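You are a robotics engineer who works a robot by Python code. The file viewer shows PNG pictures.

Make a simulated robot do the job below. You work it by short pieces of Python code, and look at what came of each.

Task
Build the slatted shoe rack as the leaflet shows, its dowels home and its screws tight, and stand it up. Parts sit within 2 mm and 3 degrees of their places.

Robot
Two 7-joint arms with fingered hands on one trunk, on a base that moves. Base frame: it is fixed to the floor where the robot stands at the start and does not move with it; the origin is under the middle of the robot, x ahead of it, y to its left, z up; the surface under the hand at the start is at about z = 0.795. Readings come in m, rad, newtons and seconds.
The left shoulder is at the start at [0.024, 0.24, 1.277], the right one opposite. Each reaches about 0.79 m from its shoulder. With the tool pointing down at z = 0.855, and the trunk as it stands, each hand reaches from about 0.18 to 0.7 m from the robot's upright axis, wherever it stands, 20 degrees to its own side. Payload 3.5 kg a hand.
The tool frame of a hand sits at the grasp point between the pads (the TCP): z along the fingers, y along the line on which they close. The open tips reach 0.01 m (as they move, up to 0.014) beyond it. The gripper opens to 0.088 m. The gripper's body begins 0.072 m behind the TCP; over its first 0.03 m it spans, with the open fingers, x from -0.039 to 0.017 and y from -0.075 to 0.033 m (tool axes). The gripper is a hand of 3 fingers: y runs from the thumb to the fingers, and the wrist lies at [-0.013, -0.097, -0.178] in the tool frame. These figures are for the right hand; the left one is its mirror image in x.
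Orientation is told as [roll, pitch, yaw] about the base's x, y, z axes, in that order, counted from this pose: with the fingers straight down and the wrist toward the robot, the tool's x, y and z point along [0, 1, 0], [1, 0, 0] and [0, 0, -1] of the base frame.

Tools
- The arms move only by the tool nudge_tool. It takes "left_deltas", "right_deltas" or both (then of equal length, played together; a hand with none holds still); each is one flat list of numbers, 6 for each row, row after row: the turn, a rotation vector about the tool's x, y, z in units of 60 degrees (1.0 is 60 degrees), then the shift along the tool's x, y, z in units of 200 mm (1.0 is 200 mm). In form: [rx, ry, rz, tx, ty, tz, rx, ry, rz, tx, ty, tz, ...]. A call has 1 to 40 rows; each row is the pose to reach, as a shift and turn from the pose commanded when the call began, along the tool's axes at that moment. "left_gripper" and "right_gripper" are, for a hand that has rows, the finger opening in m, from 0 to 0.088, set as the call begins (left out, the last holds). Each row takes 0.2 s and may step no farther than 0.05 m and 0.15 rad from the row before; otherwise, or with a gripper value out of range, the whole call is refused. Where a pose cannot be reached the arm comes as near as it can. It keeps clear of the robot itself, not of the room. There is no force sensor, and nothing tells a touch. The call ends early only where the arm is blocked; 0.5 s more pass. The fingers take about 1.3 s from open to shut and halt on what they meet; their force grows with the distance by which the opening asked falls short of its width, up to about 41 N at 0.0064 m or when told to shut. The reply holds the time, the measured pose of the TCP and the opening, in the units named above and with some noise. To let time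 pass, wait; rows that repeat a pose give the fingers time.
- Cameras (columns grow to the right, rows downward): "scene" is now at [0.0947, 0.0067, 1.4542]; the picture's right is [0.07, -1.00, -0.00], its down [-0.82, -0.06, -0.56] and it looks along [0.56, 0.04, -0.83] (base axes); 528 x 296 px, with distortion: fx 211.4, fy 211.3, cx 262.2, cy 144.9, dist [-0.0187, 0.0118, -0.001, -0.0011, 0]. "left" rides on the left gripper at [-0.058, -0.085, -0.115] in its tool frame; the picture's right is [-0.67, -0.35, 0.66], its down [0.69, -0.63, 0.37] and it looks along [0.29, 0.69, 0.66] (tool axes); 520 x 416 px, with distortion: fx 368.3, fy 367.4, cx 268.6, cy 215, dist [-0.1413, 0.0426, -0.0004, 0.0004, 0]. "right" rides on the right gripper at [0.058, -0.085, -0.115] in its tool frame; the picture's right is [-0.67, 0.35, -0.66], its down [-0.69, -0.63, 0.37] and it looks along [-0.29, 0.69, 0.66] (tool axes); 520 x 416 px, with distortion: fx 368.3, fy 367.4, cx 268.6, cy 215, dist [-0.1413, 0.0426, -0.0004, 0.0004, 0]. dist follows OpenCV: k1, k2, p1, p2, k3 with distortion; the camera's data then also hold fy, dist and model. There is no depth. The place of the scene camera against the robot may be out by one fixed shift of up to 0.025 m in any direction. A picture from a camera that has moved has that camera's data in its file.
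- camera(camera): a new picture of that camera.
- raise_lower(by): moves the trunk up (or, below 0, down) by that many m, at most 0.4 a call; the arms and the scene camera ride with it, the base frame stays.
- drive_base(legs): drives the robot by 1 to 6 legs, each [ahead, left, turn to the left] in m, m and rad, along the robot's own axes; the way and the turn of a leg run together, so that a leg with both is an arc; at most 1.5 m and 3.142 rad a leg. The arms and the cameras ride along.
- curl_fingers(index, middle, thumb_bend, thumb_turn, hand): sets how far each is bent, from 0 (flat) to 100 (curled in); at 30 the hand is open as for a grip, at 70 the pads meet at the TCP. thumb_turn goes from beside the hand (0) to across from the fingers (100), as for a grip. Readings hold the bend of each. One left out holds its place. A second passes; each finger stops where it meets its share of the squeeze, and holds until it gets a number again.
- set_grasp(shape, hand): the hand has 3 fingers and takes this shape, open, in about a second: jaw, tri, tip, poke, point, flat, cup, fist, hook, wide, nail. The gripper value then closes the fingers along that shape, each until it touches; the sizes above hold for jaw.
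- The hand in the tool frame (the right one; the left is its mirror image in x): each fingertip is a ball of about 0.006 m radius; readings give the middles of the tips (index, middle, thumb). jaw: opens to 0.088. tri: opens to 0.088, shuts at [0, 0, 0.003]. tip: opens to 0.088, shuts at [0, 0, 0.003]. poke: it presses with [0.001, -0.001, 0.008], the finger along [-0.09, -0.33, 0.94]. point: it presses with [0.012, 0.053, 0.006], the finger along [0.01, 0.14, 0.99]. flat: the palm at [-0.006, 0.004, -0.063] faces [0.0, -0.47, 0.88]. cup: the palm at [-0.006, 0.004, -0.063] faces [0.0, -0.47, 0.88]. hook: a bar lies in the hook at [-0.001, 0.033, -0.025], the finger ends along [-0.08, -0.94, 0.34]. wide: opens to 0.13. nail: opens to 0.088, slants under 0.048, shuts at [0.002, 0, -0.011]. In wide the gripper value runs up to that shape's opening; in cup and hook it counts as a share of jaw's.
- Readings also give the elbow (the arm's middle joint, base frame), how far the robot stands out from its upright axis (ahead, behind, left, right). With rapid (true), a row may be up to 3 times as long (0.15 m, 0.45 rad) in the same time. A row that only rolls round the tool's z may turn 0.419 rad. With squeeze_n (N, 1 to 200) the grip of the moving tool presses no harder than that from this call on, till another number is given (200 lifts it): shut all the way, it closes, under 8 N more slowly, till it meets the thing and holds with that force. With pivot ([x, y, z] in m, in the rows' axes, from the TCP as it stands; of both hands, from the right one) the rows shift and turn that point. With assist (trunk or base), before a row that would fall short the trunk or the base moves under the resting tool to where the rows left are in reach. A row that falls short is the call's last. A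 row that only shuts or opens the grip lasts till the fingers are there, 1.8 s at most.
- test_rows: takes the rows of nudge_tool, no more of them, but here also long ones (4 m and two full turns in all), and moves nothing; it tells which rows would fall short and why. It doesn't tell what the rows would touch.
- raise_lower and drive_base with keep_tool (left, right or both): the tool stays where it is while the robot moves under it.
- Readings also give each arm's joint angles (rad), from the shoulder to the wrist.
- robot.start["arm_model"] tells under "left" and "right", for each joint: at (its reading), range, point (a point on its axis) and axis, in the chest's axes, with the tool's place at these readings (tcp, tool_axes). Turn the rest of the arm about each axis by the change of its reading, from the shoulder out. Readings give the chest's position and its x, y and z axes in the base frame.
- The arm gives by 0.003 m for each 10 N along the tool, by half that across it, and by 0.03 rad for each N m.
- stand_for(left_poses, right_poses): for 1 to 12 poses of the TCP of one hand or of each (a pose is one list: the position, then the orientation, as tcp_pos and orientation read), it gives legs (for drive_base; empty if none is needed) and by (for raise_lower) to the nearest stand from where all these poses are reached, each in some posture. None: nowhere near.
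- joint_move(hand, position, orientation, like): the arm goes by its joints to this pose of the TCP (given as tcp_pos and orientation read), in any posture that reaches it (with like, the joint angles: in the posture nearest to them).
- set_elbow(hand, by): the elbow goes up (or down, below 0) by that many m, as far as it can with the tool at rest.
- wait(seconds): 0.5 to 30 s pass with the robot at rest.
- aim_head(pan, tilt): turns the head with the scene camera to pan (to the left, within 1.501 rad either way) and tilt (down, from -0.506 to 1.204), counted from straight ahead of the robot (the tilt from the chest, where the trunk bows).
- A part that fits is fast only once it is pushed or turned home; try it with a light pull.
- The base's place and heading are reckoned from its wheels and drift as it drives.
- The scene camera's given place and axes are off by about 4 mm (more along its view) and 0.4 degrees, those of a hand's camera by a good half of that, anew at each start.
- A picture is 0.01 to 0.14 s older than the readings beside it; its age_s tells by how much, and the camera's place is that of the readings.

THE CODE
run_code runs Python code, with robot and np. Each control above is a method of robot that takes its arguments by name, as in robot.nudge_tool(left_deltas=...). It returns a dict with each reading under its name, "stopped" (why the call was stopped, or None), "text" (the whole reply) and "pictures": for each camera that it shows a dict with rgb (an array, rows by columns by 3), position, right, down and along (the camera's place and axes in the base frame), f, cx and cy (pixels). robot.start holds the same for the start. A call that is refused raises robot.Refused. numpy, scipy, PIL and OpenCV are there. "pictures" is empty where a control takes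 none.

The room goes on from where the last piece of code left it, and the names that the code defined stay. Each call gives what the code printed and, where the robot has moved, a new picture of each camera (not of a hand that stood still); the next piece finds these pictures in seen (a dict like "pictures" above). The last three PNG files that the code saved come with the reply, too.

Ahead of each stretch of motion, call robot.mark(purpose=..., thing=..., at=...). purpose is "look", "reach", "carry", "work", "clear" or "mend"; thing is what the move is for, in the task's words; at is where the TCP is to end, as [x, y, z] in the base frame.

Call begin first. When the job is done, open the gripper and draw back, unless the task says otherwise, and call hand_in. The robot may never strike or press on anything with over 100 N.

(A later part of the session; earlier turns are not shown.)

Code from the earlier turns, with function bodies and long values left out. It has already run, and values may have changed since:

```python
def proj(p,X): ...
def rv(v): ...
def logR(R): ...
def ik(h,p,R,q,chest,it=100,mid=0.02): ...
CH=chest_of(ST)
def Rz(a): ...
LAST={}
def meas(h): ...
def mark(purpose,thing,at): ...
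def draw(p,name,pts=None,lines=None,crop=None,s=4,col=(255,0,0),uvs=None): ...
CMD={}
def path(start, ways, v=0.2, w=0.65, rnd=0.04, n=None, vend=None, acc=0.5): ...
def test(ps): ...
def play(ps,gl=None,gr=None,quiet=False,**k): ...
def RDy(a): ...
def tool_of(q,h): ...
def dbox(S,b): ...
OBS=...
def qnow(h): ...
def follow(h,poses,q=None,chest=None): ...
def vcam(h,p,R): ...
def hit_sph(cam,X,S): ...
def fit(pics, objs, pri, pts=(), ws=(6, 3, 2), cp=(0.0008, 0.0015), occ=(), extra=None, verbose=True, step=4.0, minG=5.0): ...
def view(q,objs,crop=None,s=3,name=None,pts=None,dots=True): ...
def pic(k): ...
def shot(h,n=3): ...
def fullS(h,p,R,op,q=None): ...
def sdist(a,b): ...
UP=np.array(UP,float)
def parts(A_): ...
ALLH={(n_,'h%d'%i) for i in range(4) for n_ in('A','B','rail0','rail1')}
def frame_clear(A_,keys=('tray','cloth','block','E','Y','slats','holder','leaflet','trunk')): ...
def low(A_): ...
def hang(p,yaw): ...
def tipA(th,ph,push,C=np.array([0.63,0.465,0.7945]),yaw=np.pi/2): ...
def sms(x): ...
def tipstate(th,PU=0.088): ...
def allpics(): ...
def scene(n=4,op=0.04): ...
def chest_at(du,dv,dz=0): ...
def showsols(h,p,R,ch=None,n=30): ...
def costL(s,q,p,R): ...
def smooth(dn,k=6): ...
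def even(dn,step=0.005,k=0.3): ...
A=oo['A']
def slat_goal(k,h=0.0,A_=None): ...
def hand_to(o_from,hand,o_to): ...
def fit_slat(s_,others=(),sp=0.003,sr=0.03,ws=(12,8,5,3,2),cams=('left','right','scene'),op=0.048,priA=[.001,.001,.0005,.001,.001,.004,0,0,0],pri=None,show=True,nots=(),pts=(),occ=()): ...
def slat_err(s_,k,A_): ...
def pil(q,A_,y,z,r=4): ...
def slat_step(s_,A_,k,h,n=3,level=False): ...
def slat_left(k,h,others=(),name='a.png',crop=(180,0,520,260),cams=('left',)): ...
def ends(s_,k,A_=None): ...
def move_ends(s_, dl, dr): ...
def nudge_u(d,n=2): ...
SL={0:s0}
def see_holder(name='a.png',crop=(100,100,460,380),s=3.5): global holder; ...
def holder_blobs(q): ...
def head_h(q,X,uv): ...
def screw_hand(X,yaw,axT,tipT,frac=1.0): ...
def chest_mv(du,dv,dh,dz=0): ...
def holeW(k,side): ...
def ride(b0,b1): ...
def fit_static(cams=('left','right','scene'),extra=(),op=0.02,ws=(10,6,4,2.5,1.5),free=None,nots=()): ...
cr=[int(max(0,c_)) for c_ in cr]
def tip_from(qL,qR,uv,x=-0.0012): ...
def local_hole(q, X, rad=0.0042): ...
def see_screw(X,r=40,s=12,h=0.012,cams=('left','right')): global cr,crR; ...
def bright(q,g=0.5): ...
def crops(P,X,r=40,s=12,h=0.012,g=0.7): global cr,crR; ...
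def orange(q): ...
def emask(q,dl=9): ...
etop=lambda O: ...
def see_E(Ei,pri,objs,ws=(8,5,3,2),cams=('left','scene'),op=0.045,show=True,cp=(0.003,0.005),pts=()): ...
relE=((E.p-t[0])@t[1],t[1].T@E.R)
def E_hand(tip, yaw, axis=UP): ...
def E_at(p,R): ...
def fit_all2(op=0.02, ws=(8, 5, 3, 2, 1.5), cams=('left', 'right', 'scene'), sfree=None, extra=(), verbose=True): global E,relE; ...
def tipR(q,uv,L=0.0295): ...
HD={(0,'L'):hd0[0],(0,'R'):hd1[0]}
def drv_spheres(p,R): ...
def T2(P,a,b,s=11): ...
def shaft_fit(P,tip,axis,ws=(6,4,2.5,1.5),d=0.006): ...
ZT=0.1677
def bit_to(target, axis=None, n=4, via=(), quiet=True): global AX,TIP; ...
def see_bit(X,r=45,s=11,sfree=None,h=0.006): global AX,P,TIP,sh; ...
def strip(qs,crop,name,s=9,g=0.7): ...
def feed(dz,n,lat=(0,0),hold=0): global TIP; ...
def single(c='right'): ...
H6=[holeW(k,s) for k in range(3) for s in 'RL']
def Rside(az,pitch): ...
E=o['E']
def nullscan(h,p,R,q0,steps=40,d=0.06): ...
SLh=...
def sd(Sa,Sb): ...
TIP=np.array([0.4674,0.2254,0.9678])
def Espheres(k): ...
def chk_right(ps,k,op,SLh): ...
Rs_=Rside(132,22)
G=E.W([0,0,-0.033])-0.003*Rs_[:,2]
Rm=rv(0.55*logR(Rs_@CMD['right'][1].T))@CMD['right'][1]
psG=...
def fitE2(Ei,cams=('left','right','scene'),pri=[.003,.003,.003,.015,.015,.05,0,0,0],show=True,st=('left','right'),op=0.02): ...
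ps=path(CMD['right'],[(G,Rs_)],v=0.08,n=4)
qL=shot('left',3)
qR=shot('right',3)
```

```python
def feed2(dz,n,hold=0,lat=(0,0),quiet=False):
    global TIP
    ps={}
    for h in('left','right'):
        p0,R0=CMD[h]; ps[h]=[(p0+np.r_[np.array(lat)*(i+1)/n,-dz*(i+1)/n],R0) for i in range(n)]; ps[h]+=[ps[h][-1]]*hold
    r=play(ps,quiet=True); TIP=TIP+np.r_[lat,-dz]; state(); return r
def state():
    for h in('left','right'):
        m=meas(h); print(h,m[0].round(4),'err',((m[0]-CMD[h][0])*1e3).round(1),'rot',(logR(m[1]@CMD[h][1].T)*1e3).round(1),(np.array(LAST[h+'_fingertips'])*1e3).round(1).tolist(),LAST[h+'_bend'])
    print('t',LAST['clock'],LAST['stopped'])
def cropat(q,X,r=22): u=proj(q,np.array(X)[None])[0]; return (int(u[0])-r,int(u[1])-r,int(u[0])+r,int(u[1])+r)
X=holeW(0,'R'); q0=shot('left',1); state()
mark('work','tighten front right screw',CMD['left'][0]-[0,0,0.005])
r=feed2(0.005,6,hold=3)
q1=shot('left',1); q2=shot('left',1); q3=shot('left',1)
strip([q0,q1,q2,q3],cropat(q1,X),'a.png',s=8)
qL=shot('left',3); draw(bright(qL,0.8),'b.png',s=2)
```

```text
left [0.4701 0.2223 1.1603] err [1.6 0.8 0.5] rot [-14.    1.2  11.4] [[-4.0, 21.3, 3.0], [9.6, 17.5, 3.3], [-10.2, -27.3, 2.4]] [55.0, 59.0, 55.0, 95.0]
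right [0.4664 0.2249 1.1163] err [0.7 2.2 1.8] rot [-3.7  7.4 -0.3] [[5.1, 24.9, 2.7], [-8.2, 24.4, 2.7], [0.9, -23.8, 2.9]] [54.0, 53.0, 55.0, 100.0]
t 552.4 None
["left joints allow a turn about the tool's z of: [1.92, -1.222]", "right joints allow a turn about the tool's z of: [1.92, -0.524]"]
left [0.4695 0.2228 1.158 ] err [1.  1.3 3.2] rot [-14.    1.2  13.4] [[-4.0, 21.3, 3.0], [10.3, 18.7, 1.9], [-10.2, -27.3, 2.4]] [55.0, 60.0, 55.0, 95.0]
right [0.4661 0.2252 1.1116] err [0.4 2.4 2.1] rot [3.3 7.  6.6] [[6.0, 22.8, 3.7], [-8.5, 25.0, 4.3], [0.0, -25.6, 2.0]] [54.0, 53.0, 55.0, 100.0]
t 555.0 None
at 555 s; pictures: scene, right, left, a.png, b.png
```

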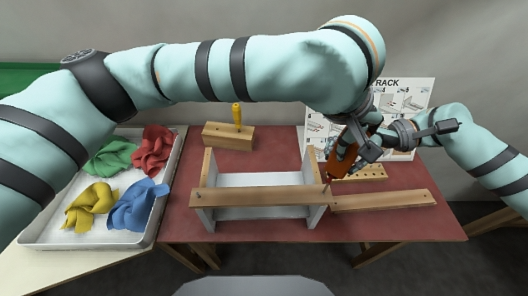

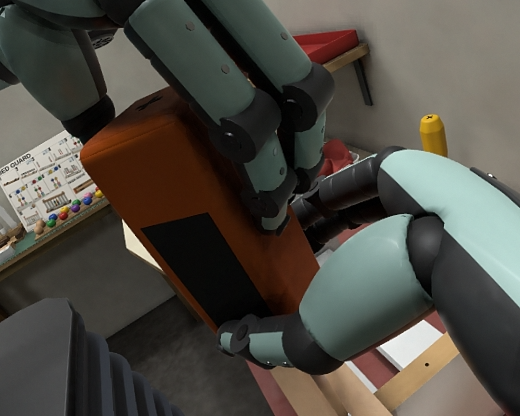

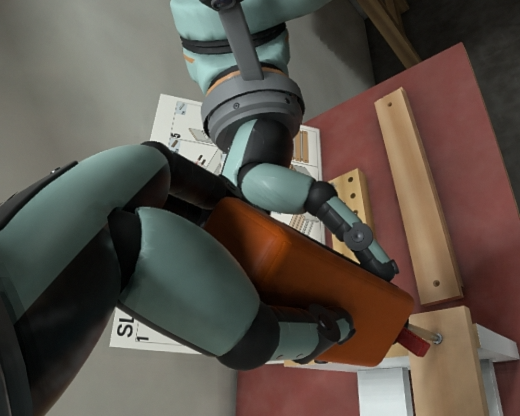

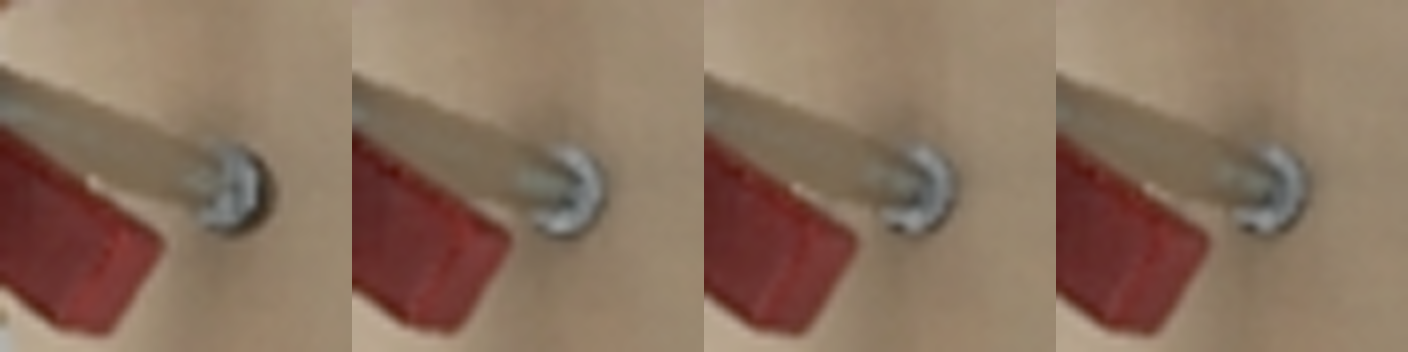

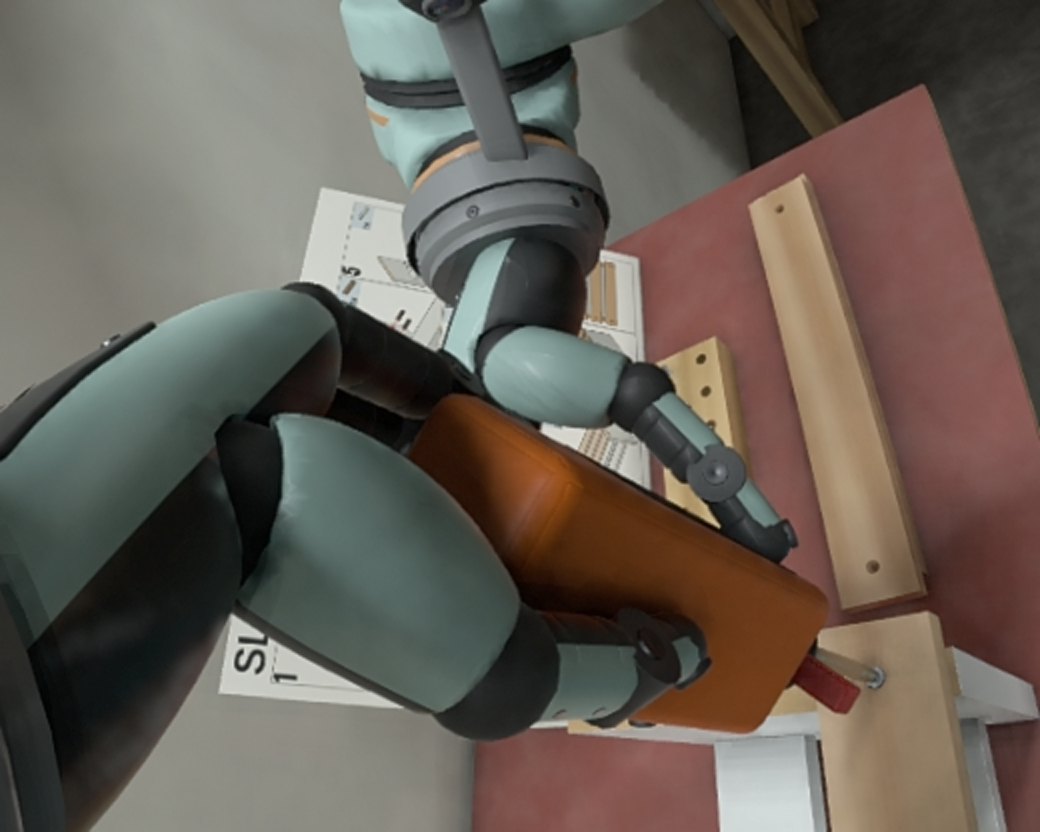

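```python
q0=shot('left',6)
r=feed2(0.004,4,hold=4)
q1=shot('left',6); q2=shot('left',1); q3=shot('left',1)
strip([q0,q1,q2,q3],cropat(q1,X,16),'a.png',s=11)
o,P=fitE2(E,cams=('left','scene'),show=False)
```

```text
["left joints allow a turn about the tool's z of: [2.094, -1.396]", "right joints allow a turn about the tool's z of: [1.92, -0.524]"]
left [0.4675 0.2237 1.1551] err [-1.1  2.1  4.3] rot [-15.7   0.2  13.4] [[-4.0, 21.3, 3.0], [9.2, 16.3, 2.5], [-12.7, -27.0, 2.3]] [55.0, 61.0, 55.0, 93.0]
right [0.4659 0.2248 1.1102] err [0.2 2.1 4.7] rot [ 1.7  2.9 12.7] [[5.6, 21.2, 3.8], [-8.5, 25.0, 4.3], [-0.6, -25.3, 1.8]] [55.0, 53.0, 58.0, 100.0]
t 557.4 None
E p [0.4604 0.2228 1.1429] z-axis [-0.0206 -0.0169  0.9996] x-axis [ 0.7723 -0.6353  0.0052] dim [ 41.1  41.1 107.6] tip [0.4639 0.2257 0.9752] az 140.6
left true [0.4675 0.2213 1.1524] true-meas [ 0.1 -2.4 -2.7] true-cmd [-1.  -0.3  1.6] E in hand [-5.7 -5.   9.3]
at 557 s; pictures: scene, a.png
```

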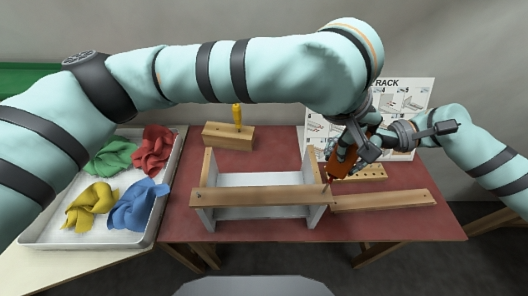

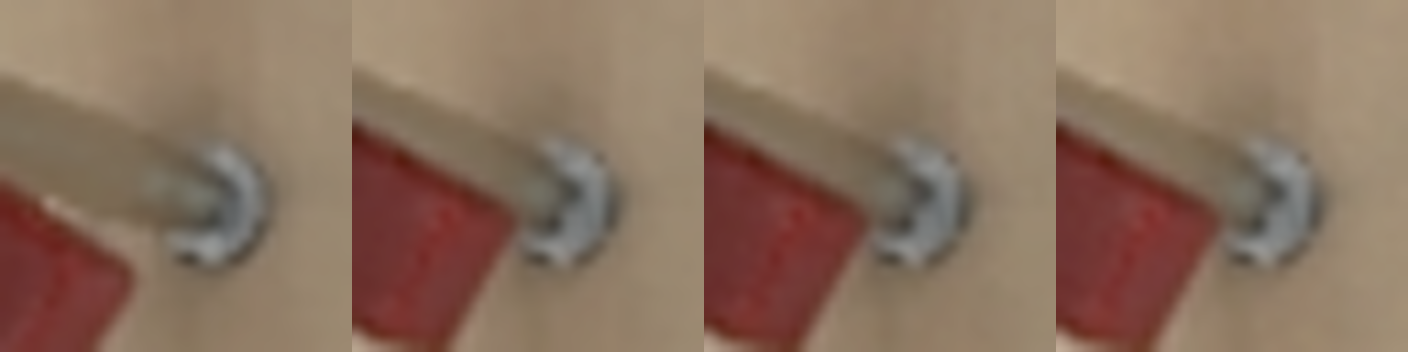

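```python
q0=q1
r=feed2(0.004,4,hold=3)
q1=shot('left',6); q2=shot('left',1); q3=shot('left',1)
strip([q0,q1,q2,q3],cropat(q1,X,16),'a.png',s=11)
o,P=fitE2(o['E'],cams=('left','scene'),show=False)
qR=shot('right',3); draw(bright(qR,0.7),'b.png',s=2)
```

```text
["left joints allow a turn about the tool's z of: [2.094, -1.396]", "right joints allow a turn about the tool's z of: [1.92, -0.524]"]
left [0.4667 0.2233 1.1521] err [-1.8  1.7  5.3] rot [-17.5  -0.8  11.3] [[-2.7, 23.7, 3.3], [10.4, 17.3, 2.5], [-12.0, -26.8, 2.0]] [55.0, 61.0, 55.0, 93.0]
right [0.4659 0.2251 1.1076] err [0.2 2.3 6.1] rot [5.8 1.3 7.7] [[5.6, 21.2, 3.8], [-8.9, 24.6, 4.2], [0.8, -27.1, 2.1]] [55.0, 53.0, 55.0, 99.0]
t 559.3 None
E p [0.459  0.2228 1.1427] z-axis [-0.0312 -0.0165  0.9994] x-axis [ 0.7667 -0.6418  0.0133] dim [ 41.1  41.1 107.6] tip [0.4642 0.2255 0.9751] az 140.1
left true [0.4658 0.2213 1.1501] true-meas [-0.9 -2.  -2. ] true-cmd [-2.7 -0.3  3.3] E in hand [-5.4 -4.7  7.2]
at 559 s; pictures: scene, right, a.png, b.png
```

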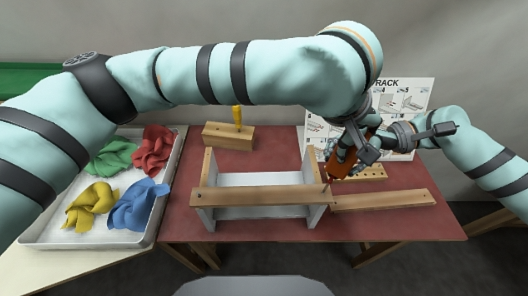

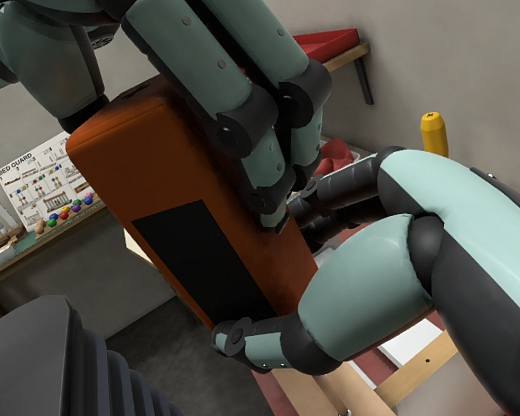

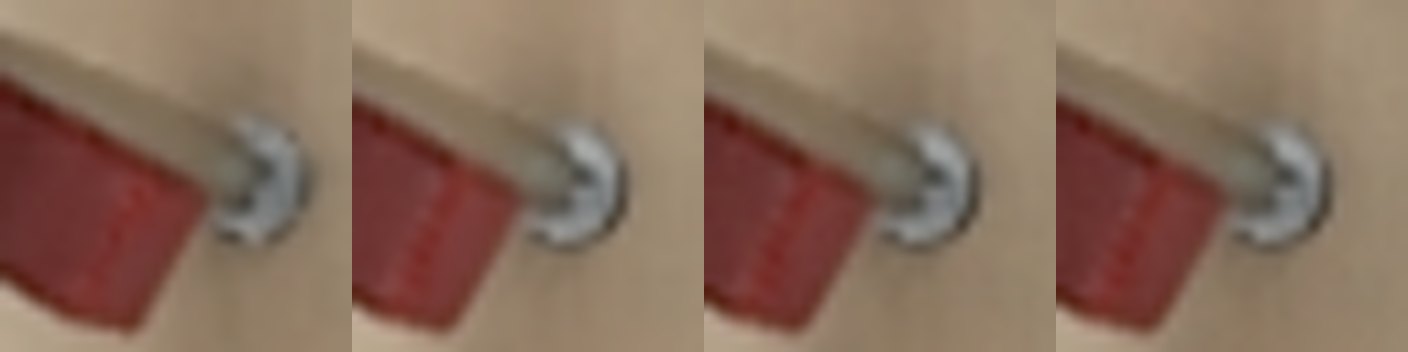

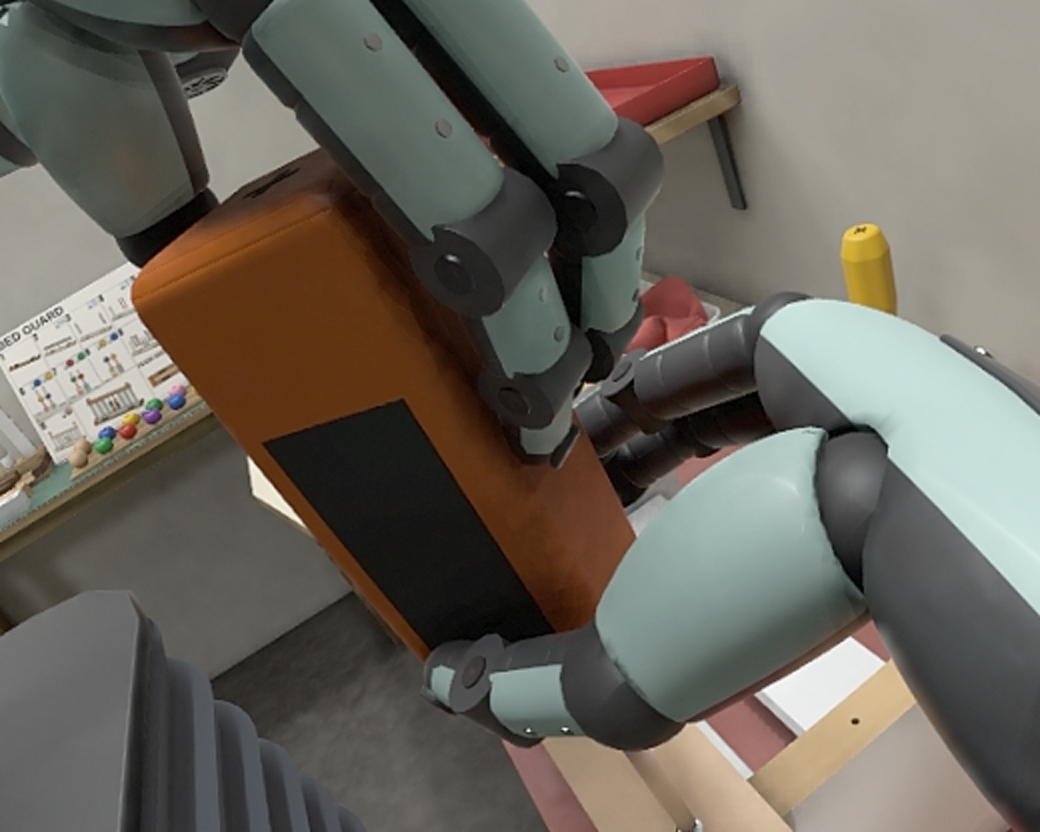

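```python
E=o['E']
for X,nm in((H6[1],'FL'),(H6[3],'ML'),(H6[5],'BL'),(H6[2],'MR'),(H6[4],'BR')):
    for yaw in(-40,-50,-60,-70,-80,-90):
        out=[]
        for dz in(0.176,0.205):
            s=nullscan('left',X+[0,0,dz],RDy(yaw),qnow('left'),steps=25); out.append('%.2f'%max([a[0] for a in s]) if s else '--')
        s2=nullscan('right',X+[0,0,0.14],Rside(yaw+172,22),qnow('right'),steps=25)
        q,e=ik('left',X+[0,0,0.19],RDy(yaw),qnow('left'),CH)
        print(nm,yaw,out,'right','%.2f'%max([a[0] for a in s2]) if s2 else '--',q.round(2))
```

```text
FL -40 ['--', '0.03'] right 0.67 [ 0.73  0.54 -0.16  2.48  2.34 -2.83  1.8 ]
FL -50 ['0.06', '0.08'] right 0.55 [ 1.03  1.26 -0.66  2.47  1.84 -1.46  1.  ]
FL -60 ['0.11', '0.13'] right 0.44 [ 1.01  1.27 -0.65  2.41  1.94 -1.39  0.72]
FL -70 ['0.17', '0.19'] right 0.35 [ 0.99  1.24 -0.63  2.35  2.06 -1.4   0.48]
FL -80 ['0.24', '0.25'] right 0.30 [ 0.98  1.21 -0.61  2.29  2.18 -1.44  0.27]
FL -90 ['0.30', '0.32'] right 0.27 [ 0.99  1.17 -0.62  2.22  2.31 -1.51  0.09]
ML -40 ['0.26', '0.28'] right 0.82 [ 1.13  1.19 -0.78  2.26  1.75 -1.49  1.06]
ML -50 ['0.31', '0.33'] right 0.80 [ 1.08  1.18 -0.73  2.21  1.84 -1.44  0.8 ]
ML -60 ['0.37', '0.39'] right 0.67 [ 1.06  1.16 -0.7   2.15  1.96 -1.43  0.55]
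ML -70 ['0.44', '0.45'] right 0.57 [ 1.05  1.13 -0.68  2.09  2.08 -1.46  0.33]
ML -80 ['0.50', '0.52'] right 0.49 [ 1.05  1.1  -0.67  2.02  2.21 -1.52  0.13]
ML -90 ['0.57', '0.50'] right 0.45 [ 1.07  1.06 -0.68  1.94  2.34 -1.6  -0.03]
BL -40 ['0.53', '0.55'] right 0.67 [ 1.16  1.07 -0.8   1.99  1.75 -1.48  0.87]
BL -50 ['0.59', '0.60'] right 0.82 [ 1.13  1.06 -0.76  1.93  1.86 -1.46  0.62]
BL -60 ['0.65', '0.67'] right 0.95 [ 1.12  1.04 -0.73  1.87  1.98 -1.47  0.39]
BL -70 ['0.73', '0.74'] right 0.82 [ 1.12  1.01 -0.72  1.79  2.11 -1.52  0.18]
BL -80 ['0.71', '0.64'] right 0.73 [ 1.13  0.97 -0.71  1.71  2.24 -1.6  -0.01]
BL -90 ['0.59', '0.52'] right 0.66 [ 1.16  0.94 -0.72  1.63  2.36 -1.7  -0.16]
MR -40 ['0.76', '0.78'] right 0.39 [ 1.58  0.25 -1.09  1.62  1.52 -1.65  1.47]
MR -50 ['0.79', '0.81'] right 0.57 [ 1.54  0.26 -1.04  1.61  1.54 -1.58  1.22]
MR -60 ['0.81', '0.83'] right 0.62 [ 1.5   0.27 -1.    1.58  1.59 -1.52  0.97]
MR -70 ['0.81', '0.83'] right 0.49 [ 1.47  0.26 -0.96  1.53  1.67 -1.49  0.72]
MR -80 ['0.80', '0.80'] right 0.36 [ 1.46  0.24 -0.93  1.47  1.78 -1.49  0.47]
MR -90 ['0.75', '0.75'] right 0.24 [ 1.46  0.22 -0.9   1.39  1.9  -1.52  0.24]
BR -40 ['0.72', '0.74'] right 0.47 [ 1.56  0.22 -1.03  1.35  1.49 -1.55  1.18]
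BR -50 ['0.74', '0.76'] right 0.65 [ 1.53  0.22 -0.99  1.33  1.54 -1.49  0.94]
BR -60 ['0.75', '0.76'] right 0.79 [ 1.51  0.21 -0.95  1.28  1.62 -1.46  0.68]
BR -70 ['0.74', '0.75'] right 0.75 [ 1.5   0.2  -0.91  1.22  1.72 -1.45  0.43]
BR -80 ['0.70', '0.70'] right 0.61 [ 1.5   0.17 -0.87  1.13  1.84 -1.49  0.19]
BR -90 ['0.63', '0.63'] right 0.48 [ 1.51  0.13 -0.83  1.01  1.97 -1.55 -0.03]
at 559 s; pictures: none, as the robot has not moved
```

```python
HL=HD[(0,'L')]
def watch_try(X,az,pit,back,dz,op=0.075,lat=0):
    R=Rside(az,pit); a=np.radians(az); p=np.array([X[0],X[1],0.979])+np.array([-np.cos(a)*back,-np.sin(a)*back,dz])+lat*R[:,1]
    c=vcam('right',p,R); S=fullS('right',p,R,op); S1=S[np.linalg.norm(S[:,:3]-c['position'],axis=1)>0.035].copy(); S1[:,3]*=1.15
    pts=np.array([X,X+[0,0,0.015],X-[0,0,0.016]]); uv=proj(c,pts); d=X-c['position']
    return p,R,uv.round(0).tolist(),hit_sph(c['position'],pts,S1).tolist(),round(np.degrees(np.arctan2(-d[2],np.hypot(*d[:2]))),0),round(np.linalg.norm(d),3)
for pit in(22,35,50):
  for back in(0.06,0.09):
    for dz in(0.06,0.09,0.12):
        print(pit,back,dz,watch_try(HL,102,pit,back,dz)[2:])
```

```text
22 0.06 0.06 ([[202.0, 334.0], [189.0, 317.0], [215.0, 350.0]], [False, False, True], np.float64(41.0), np.float64(0.219))
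22 0.06 0.09 ([[225.0, 362.0], [214.0, 349.0], [237.0, 376.0]], [True, True, True], np.float64(46.0), np.float64(0.239))
22 0.06 0.12 ([[246.0, 387.0], [236.0, 375.0], [255.0, 399.0]], [True, True, True], np.float64(51.0), np.float64(0.262))
22 0.09 0.06 ([[165.0, 329.0], [152.0, 314.0], [178.0, 344.0]], [False, False, False], np.float64(36.0), np.float64(0.239))
22 0.09 0.09 ([[189.0, 356.0], [177.0, 343.0], [201.0, 370.0]], [False, False, True], np.float64(42.0), np.float64(0.258))
22 0.09 0.12 ([[211.0, 380.0], [200.0, 369.0], [221.0, 391.0]], [True, True, True], np.float64(46.0), np.float64(0.279))
35 0.06 0.06 ([[178.0, 317.0], [169.0, 300.0], [187.0, 333.0]], [False, False, False], np.float64(47.0), np.float64(0.215))
35 0.06 0.09 ([[195.0, 346.0], [187.0, 332.0], [202.0, 359.0]], [False, False, True], np.float64(52.0), np.float64(0.238))
35 0.06 0.12 ([[209.0, 370.0], [202.0, 358.0], [215.0, 381.0]], [True, True, True], np.float64(56.0), np.float64(0.263))
35 0.09 0.06 ([[137.0, 306.0], [127.0, 290.0], [148.0, 322.0]], [False, False, False], np.float64(43.0), np.float64(0.233))
35 0.09 0.09 ([[156.0, 334.0], [147.0, 321.0], [165.0, 348.0]], [False, False, False], np.float64(48.0), np.float64(0.254))
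35 0.09 0.12 ([[172.0, 358.0], [164.0, 347.0], [180.0, 370.0]], [False, False, False], np.float64(52.0), np.float64(0.277))
50 0.06 0.06 ([[154.0, 294.0], [149.0, 278.0], [158.0, 310.0]], [False, False, False], np.float64(54.0), np.float64(0.209))
50 0.06 0.09 ([[162.0, 322.0], [158.0, 309.0], [165.0, 335.0]], [False, False, False], np.float64(58.0), np.float64(0.234))
50 0.06 0.12 ([[168.0, 345.0], [165.0, 335.0], [171.0, 356.0]], [False, False, False], np.float64(62.0), np.float64(0.26))
50 0.09 0.06 ([[109.0, 276.0], [102.0, 259.0], [115.0, 292.0]], [False, False, False], np.float64(49.0), np.float64(0.223))
50 0.09 0.09 ([[120.0, 305.0], [115.0, 291.0], [126.0, 318.0]], [False, False, False], np.float64(54.0), np.float64(0.246))
50 0.09 0.12 ([[130.0, 329.0], [125.0, 317.0], [135.0, 340.0]], [False, False, False], np.float64(58.0), np.float64(0.271))
at 559 s; pictures: none, as the robot has not moved
```

```python
CMD['left']=(CMD['left'][0]-[0,0,0.0064],CMD['left'][1])
relE=(np.array([-0.003,-0.0035,0.008]),relE[1])
upL=(CMD['left'][0]+[0,0,0.012],CMD['left'][1]); upR=(CMD['right'][0]+[0,0,0.007],CMD['right'][1])
def chk2(ps,opR=0.075,skip=(),drv=True):
    Q={h:follow(h,ps[h]) for h in ps}; out=[]
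    for i in range(len(ps['left'])):
        pl,Rl=ps['left'][i]; pr,Rr=ps['right'][i]; k=E_at(pl,Rl)
        Sl=fullS('left',pl,Rl,0.04,Q['left'][0][i]); Sr=fullS('right',pr,Rr,opR,Q['right'][0][i]); Sd=Espheres(k)
        rr=min((dbox(Sr,b).min(),n_) for n_,b in OBS.items() if n_ not in skip); rl=min((dbox(np.r_[Sl,Sd],b).min(),n_) for n_,b in OBS.items() if n_ not in skip)
        out.append((int(sdist(Sr,Sl)*1e3),int(min(dbox(Sr,(k.p,k.dim/2,k.R)).min(),sdist(Sr,Sd))*1e3),int(rr[0]*1e3),rr[1],int(rl[0]*1e3),rl[1]))
    print(out)
    for h in ps: print(h,Q[h][1].max().round(4),Q[h][0][-1].round(2),np.abs(np.diff(Q[h][0],axis=0)).max(0).round(2))
    print(test(ps).split('\n')[0])
HL=HD[(0,'L')]
hovL=E_hand(HL+[0,0,0.016],-72); wR=watch_try(HL,100,22,0.09,0.062)[:2]
sv=dict(CMD); CMD['left']=upL; CMD['right']=upR
psT={'left':path(upL,[(upL[0]+[0,0.004,0.04],upL[1]),(hovL[0]+[0,-0.03,0.008],hovL[1]),hovL],n=15,rnd=0.03),
     'right':path(upR,[(upR[0]-0.03*Rs_[:,2]-[0,0,0.008],Rs_),(np.array([0.485,0.27,1.085]),Rside(118,22)),wR],n=15,rnd=0.03)}
psT['left']=[upL]*2+psT['left']; psT['right']=psT['right']+[wR]*2
chk2(psT); CMD.update(sv); print(OBS['scr'],OBS['scr2'])
```

```text
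[(12, 11, 100, 'scr2', -6, 'scr2'), (18, 12, 103, 'scr2', -6, 'scr2'), (28, 14, 103, 'trunk', -6, 'scr2'), (33, 2, 102, 'scr2', 0, 'scr2'), (41, -2, 90, 'scr2', 17, 'scr2'), (45, 3, 81, 'scr2', 32, 'trunk'), (52, 10, 79, 'scr2', 37, 'trunk'), (59, 13, 72, 'scr2', 42, 's0'), (66, 17, 64, 'scr2', 42, 's0'), (73, 20, 61, 'scr2', 42, 's0'), (79, 23, 56, 'scr2', 43, 's0'), (88, 28, 58, 'scr2', 43, 's0'), (100, 38, 56, 's0', 43, 's0'), (116, 54, 54, 's0', 39, 'scr'), (129, 70, 53, 's0', 25, 'scr'), (132, 77, 53, 's0', 19, 'scr'), (133, 79, 53, 's0', 18, 'scr')]
left 0.0001 [ 0.99  1.17 -0.53  2.31  2.13 -1.55  0.51] [0.07 0.09 0.07 0.09 0.07 0.02 0.11]
right 0.0001 [ 0.27  0.48 -0.71  2.13  0.89 -0.78  1.41] [0.03 0.11 0.08 0.08 0.26 0.16 0.2 ]
every row is in reach
(array([0.461 , 0.5252, 0.9873]), array([0.005, 0.005, 0.009]), array([[1., 0., 0.],
       [0., 1., 0.],
       [0., 0., 1.]])) (array([0.4663, 0.2276, 0.9876]), array([0.005, 0.005, 0.009]), array([[1., 0., 0.],
       [0., 1., 0.],
       [0., 0., 1.]]))
at 559 s; pictures: scene
```

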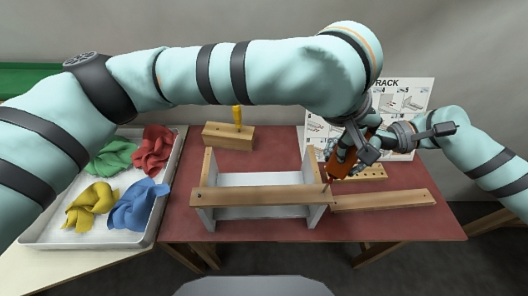

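```python
OBS.pop('scr2',None)
sv=dict(CMD); CMD['left']=upL; CMD['right']=upR
psT={'left':path(upL,[(upL[0]+[0,0.002,0.04],upL[1]),(hovL[0]+[0,-0.03,0.008],hovL[1]),hovL],n=14,rnd=0.03),
     'right':path(upR,[(upR[0]-0.055*Rs_[:,2]-[0,0,0.018],Rs_),(np.array([0.488,0.27,1.08]),Rside(118,22)),wR],n=17,rnd=0.03)}
psT['left']=[upL]*3+psT['left']
chk2(psT); CMD.update(sv)
```

```text
[(12, 11, 103, 'trunk', 1, 's0'), (18, 12, 103, 'trunk', 1, 's0'), (28, 14, 103, 'trunk', 1, 's0'), (36, 20, 103, 'trunk', 6, 's0'), (46, 11, 102, 'trunk', 21, 's0'), (58, 12, 102, 'trunk', 28, 'trunk'), (66, 21, 98, 's0', 33, 'trunk'), (75, 31, 91, 's0', 39, 'trunk'), (84, 37, 85, 's0', 42, 's0'), (93, 42, 80, 's0', 42, 's0'), (101, 47, 74, 's0', 42, 's0'), (109, 54, 69, 's0', 43, 's0'), (118, 61, 63, 's0', 43, 's0'), (127, 70, 59, 's0', 43, 's0'), (132, 76, 55, 's0', 26, 'scr'), (133, 78, 53, 's0', 19, 'scr'), (133, 79, 53, 's0', 18, 'scr')]
left 0.0001 [ 0.99  1.17 -0.53  2.31  2.13 -1.55  0.51] [0.08 0.1  0.08 0.09 0.07 0.02 0.12]
right 0.0001 [ 0.27  0.48 -0.71  2.13  0.89 -0.78  1.41] [0.04 0.1  0.07 0.08 0.26 0.14 0.2 ]
every row is in reach
at 559 s; pictures: scene
```

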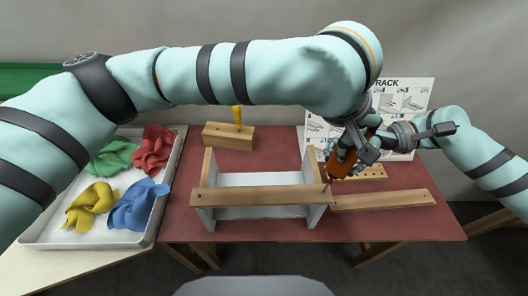

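```python
mark('clear','front right screw',upL[0])
r=play({'left':path(CMD['left'],[upL],n=3),'right':path(CMD['right'],[upR],n=3)},quiet=True); state()
mark('carry','screwdriver to the front left screw',hovL[0])
r=play({'left':[upL]+psT['left'],'right':[upR]+psT['right']},gr=0.075); state()
```

```text
["left joints allow a turn about the tool's z of: [1.92, -1.222]", "right joints allow a turn about the tool's z of: [1.92, -0.524]"]
left [0.4705 0.2231 1.1551] err [2.  1.5 2.7] rot [-7.  -2.8  7.3] [[-4.3, 23.7, 4.4], [9.1, 19.1, 3.7], [-10.2, -26.3, 2.1]] [54.0, 59.0, 55.0, 94.0]
right [0.4681 0.225  1.1094] err [2.4 2.3 0.9] rot [-1.7  5.2  0.7] [[5.3, 23.3, 4.2], [-10.0, 23.6, 3.9], [0.9, -26.4, 2.3]] [55.0, 53.0, 55.0, 100.0]
t 560.4 None
left n 18 at [0.4657 0.525  1.1848] err mm [ 0.6  1.4 -2.1] rot [-0.006 -0.006  0.   ] grip 0.0319 q [ 0.99  1.18 -0.52  2.34  2.13 -1.54  0.52]
right n 18 at [0.4765 0.4402 1.0405] err mm [-0.6  2.6 -0.5] rot [-0.003  0.006 -0.003] grip 0.0758 q [ 0.25  0.46 -0.69  2.16  0.88 -0.82  1.42]
["left joints allow a turn about the tool's z of: [1.047, -0.524]", "right joints allow a turn about the tool's z of: [1.222, -5.585]"]
left [0.4657 0.525  1.1848] err [ 0.6  1.4 -2.1] rot [-6.2 -5.6  0.1] [[-3.6, 22.2, 3.6], [9.5, 17.6, 3.1], [-11.7, -27.0, 2.6]] [55.0, 59.0, 55.0, 93.0]
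right [0.4765 0.4402 1.0405] err [-0.6  2.6 -0.5] rot [-2.8  5.6 -2.8] [[4.6, 44.9, 3.6], [-10.3, 43.6, 2.6], [0.2, -44.4, 3.2]] [36.0, 36.0, 35.0, 98.0]
t 566.3 None
at 566 s; pictures: scene, right, left
```

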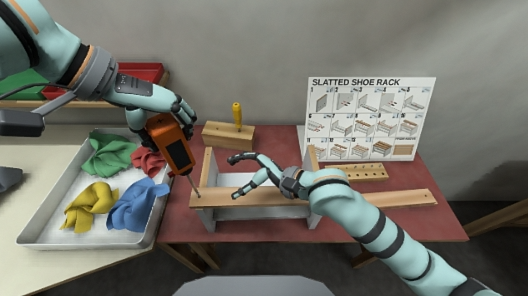

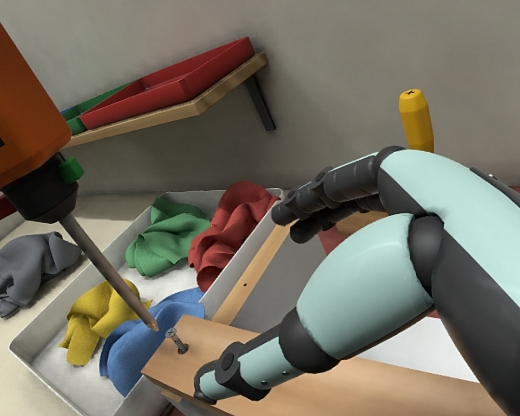

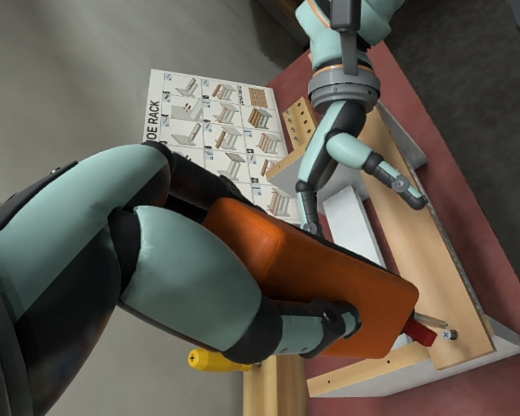

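```python
Rl=CMD['left'][1]; relE=(np.array([-0.0054,-0.0047,0.0075]),Rl.T@Rz(0.35)@Rl@relE[1])
o,P=fit_all2(sfree=0,cams=('left','right','scene'))
view(P[0],o,s=2,name='c.png')
TIP=E.W([0,0,-ZT]); AX=E.R[:,2].copy(); X=holeW(0,'L')
sh,PP=shaft_fit(P[:2],TIP,AX,d=0.0066); AX=sh.R[:,2]; t=sh.p+AX*(TIP[2]-sh.p[2])/AX[2]; print(AX,t,TIP,HL); TIP=t
crops(P,X,r=40,s=11,h=0.02)
for q,n_,c_ in((P[0],'a.png',cr),(P[1],'b.png',crR)): draw(bright(q,0.7),n_,crop=c_,s=11,pts=[X,TIP,HL],lines=[[TIP+AX*0.006,TIP+AX*0.03]])
```

```text
left true-cmd mm [-1.1 -0.1 -2.3] mrad [-9.7 -7.1 -1.5]
E in hand [-7.1 -4.7  8.9] [-28.2  15.9 999.5] axis [-12.   10.4 999.9] tip [0.4582 0.5243 1.0078]
right true-cmd mm [-0.5  3.1 -0.9] mrad [-10.7   9.7  -5.2]
left hole [0.61 0.13 0.17] right hole [0.6  0.13 0.14] rot [ 0.1 -1.5 -0. ]
[0.0265 0.0202 0.9994] [0.4549 0.5211 1.0078] [0.4582 0.5243 1.0078] [0.4614 0.5262 0.9952]
at 566 s; pictures: c.png, a.png, b.png
```

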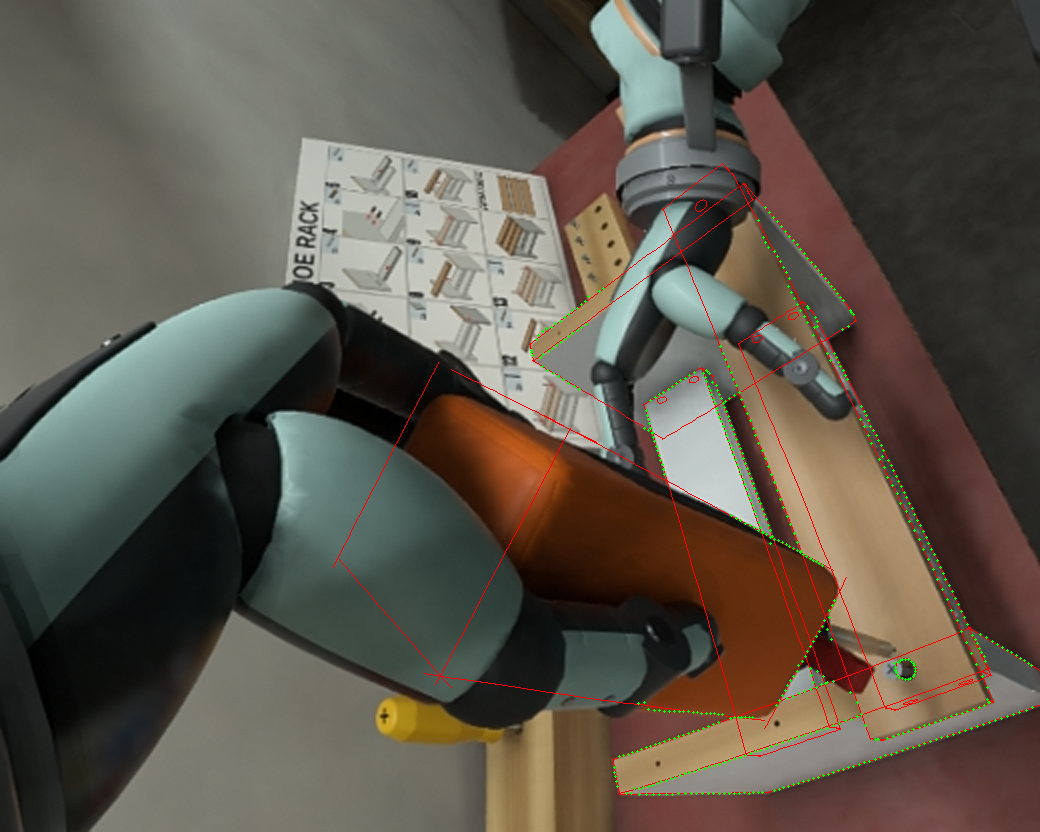

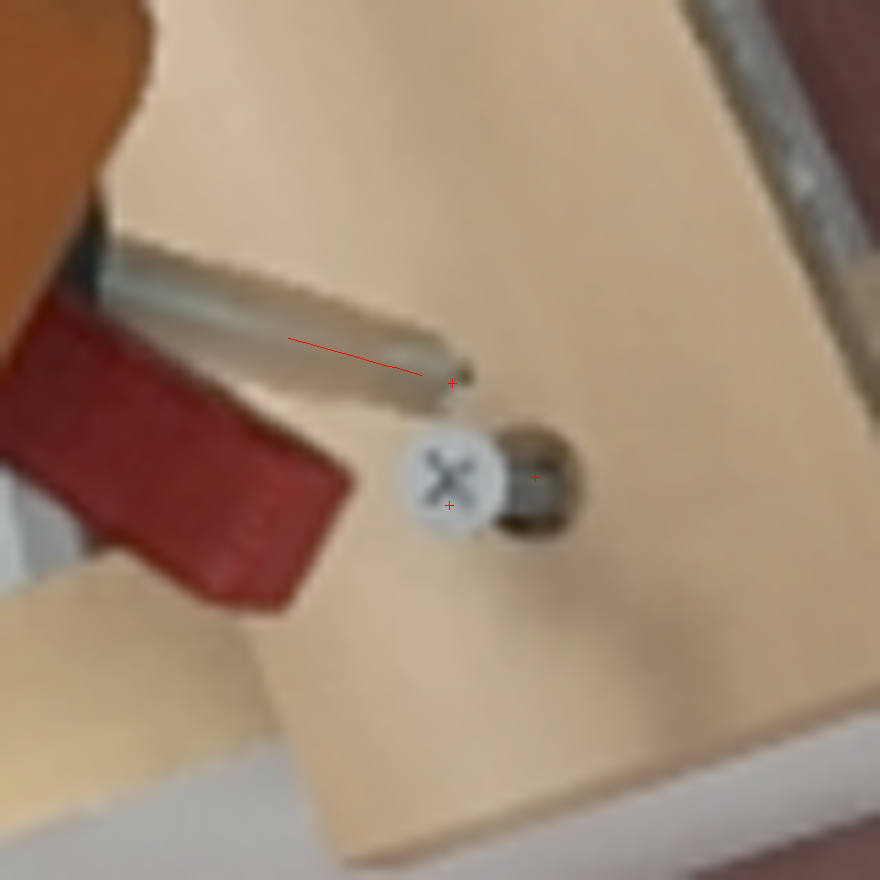

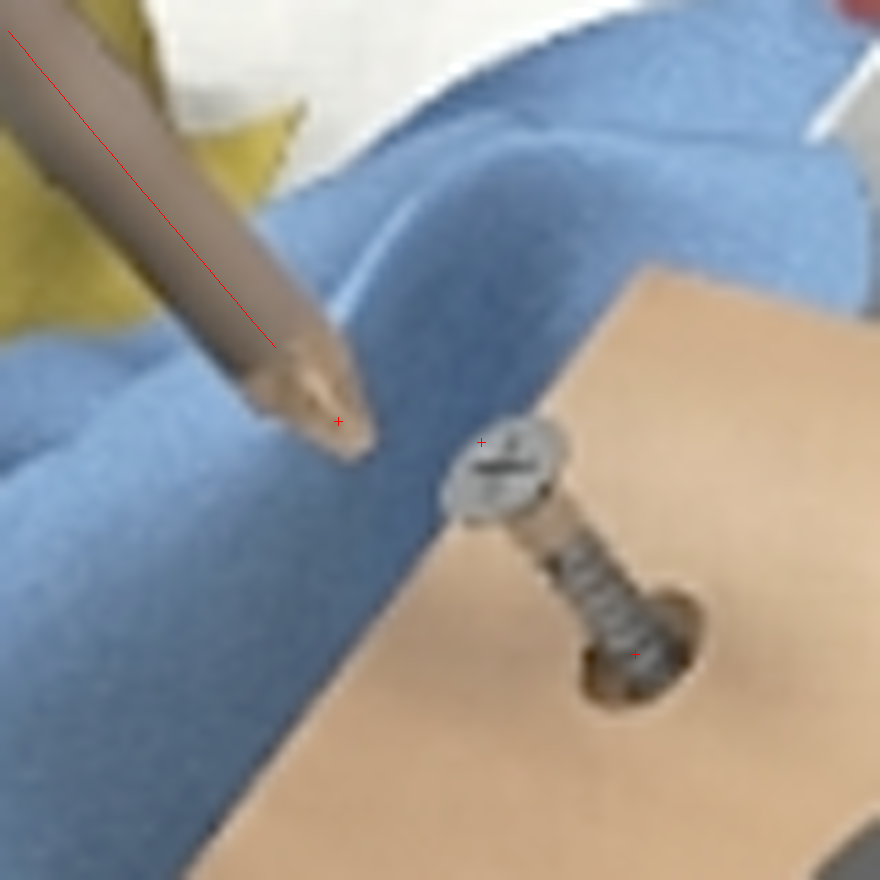

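```python
hd=T2(P,(451,481),(504,468)); tp=T2(P,(466,386),(362,450)); ho=T2(P,(526,481),(643,648))
print(hd,tp,ho,X)
```

```text
(array([0.4609, 0.5245, 0.9943]), [0.0, 0.0]) (array([0.4548, 0.521 , 1.0054]), [0.0, 0.0]) (array([0.4597, 0.5232, 0.9791]), [0.0001, 0.0001]) [0.459  0.5232 0.9793]
at 566 s; pictures: none, as the robot has not moved
```

```python
TIP=tp[0].copy(); AX=np.array([0.015,0.022,1.0]); AX/=np.linalg.norm(AX); HL=hd[0]
mark('reach','front left screw',CMD['left'][0]+HL-TIP)
r=bit_to(HL+[0,0,0.002],axis=UP,n=5,via=[HL+[-0.001,-0.0005,0.008]])
P=see_bit(X,r=36,s=12,h=0.016)
```

```text
["left joints allow a turn about the tool's z of: [1.222, -0.524]"]
left true-cmd mm [ 1.2 -1.1  0.4] mrad [-16.6  -9.5  -1.8]
E in hand [-5.3 -4.4  9.4] [-74.   14.9 997.1] axis [ 14.5   8.6 999.9] tip [0.4604 0.5234 0.9986]
right true-cmd mm [ 0.  -0.4 -0.6] mrad [-10.5   9.6  -5.6]
shaft axis [ 10.    4.9 999.9] tip-expected [ 1.26 -2.57  0.  ] tip-X [ 3.15 -1.34 16.98]
at 568 s; pictures: scene, left, a.png, b.png
```

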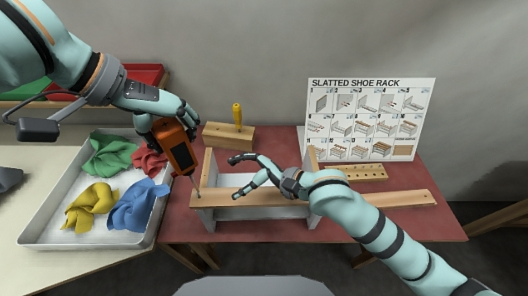

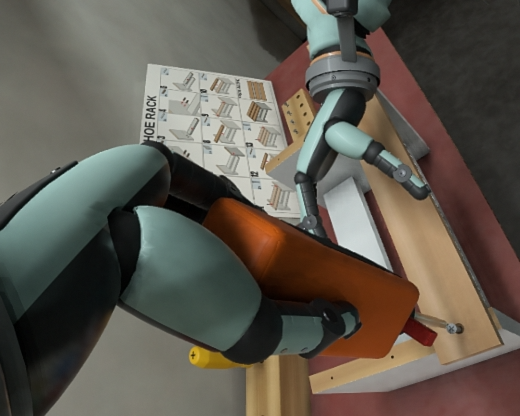

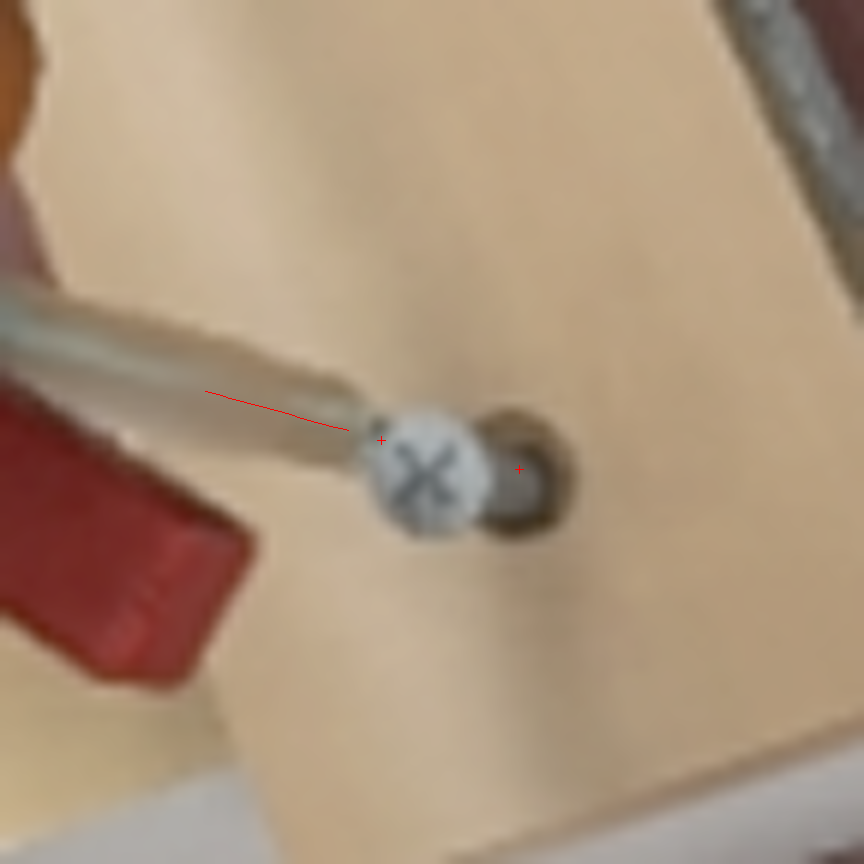

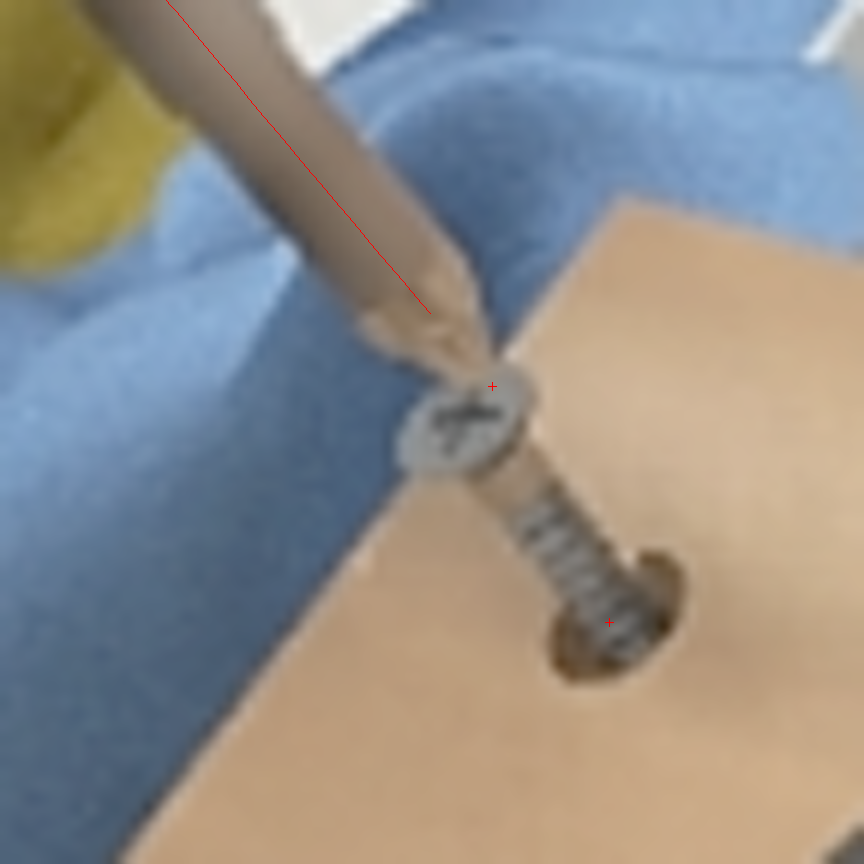

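```python
hd=T2(P,(428,474),(466,421),s=12); tp=T2(P,(380,440),(484,378),s=12); ho=T2(P,(514,474),(618,617),s=12)
print(hd,tp,ho,X,TIP)
```

```text
(array([0.4608, 0.5244, 0.9942]), [0.0, 0.0]) (array([0.4621, 0.522 , 0.997 ]), [0.0001, 0.0001]) (array([0.4596, 0.5233, 0.979 ]), [0.0, 0.0]) [0.459  0.5232 0.9793] [0.4622 0.5219 0.9963]
at 568 s; pictures: none, as the robot has not moved
```

```python
TIP=tp[0].copy(); HL=hd[0]
r=bit_to(HL+[0,0,-0.0015],n=5,via=[HL+[-0.0002,0.0003,0.0025]])
P=see_bit(X,r=36,s=12,h=0.016)
```

```text
["left joints allow a turn about the tool's z of: [1.222, -0.524]"]
left true-cmd mm [0.3 0.8 0.9] mrad [-16.7  -9.5  -1.9]
E in hand [-5.3 -4.4  9.3] [-81.   11.3 996.6] axis [ 22.3   7.5 999.7] tip [0.4581 0.5268 0.9955]
right true-cmd mm [ 0.  -0.1  0.2] mrad [-9.7  9.2 -5.4]
shaft axis [ 16.4  10.5 999.8] tip-expected [-0.51  0.42  0.  ] tip-X [ 1.23  1.61 13.42]
at 569 s; pictures: scene, left, a.png, b.png
```

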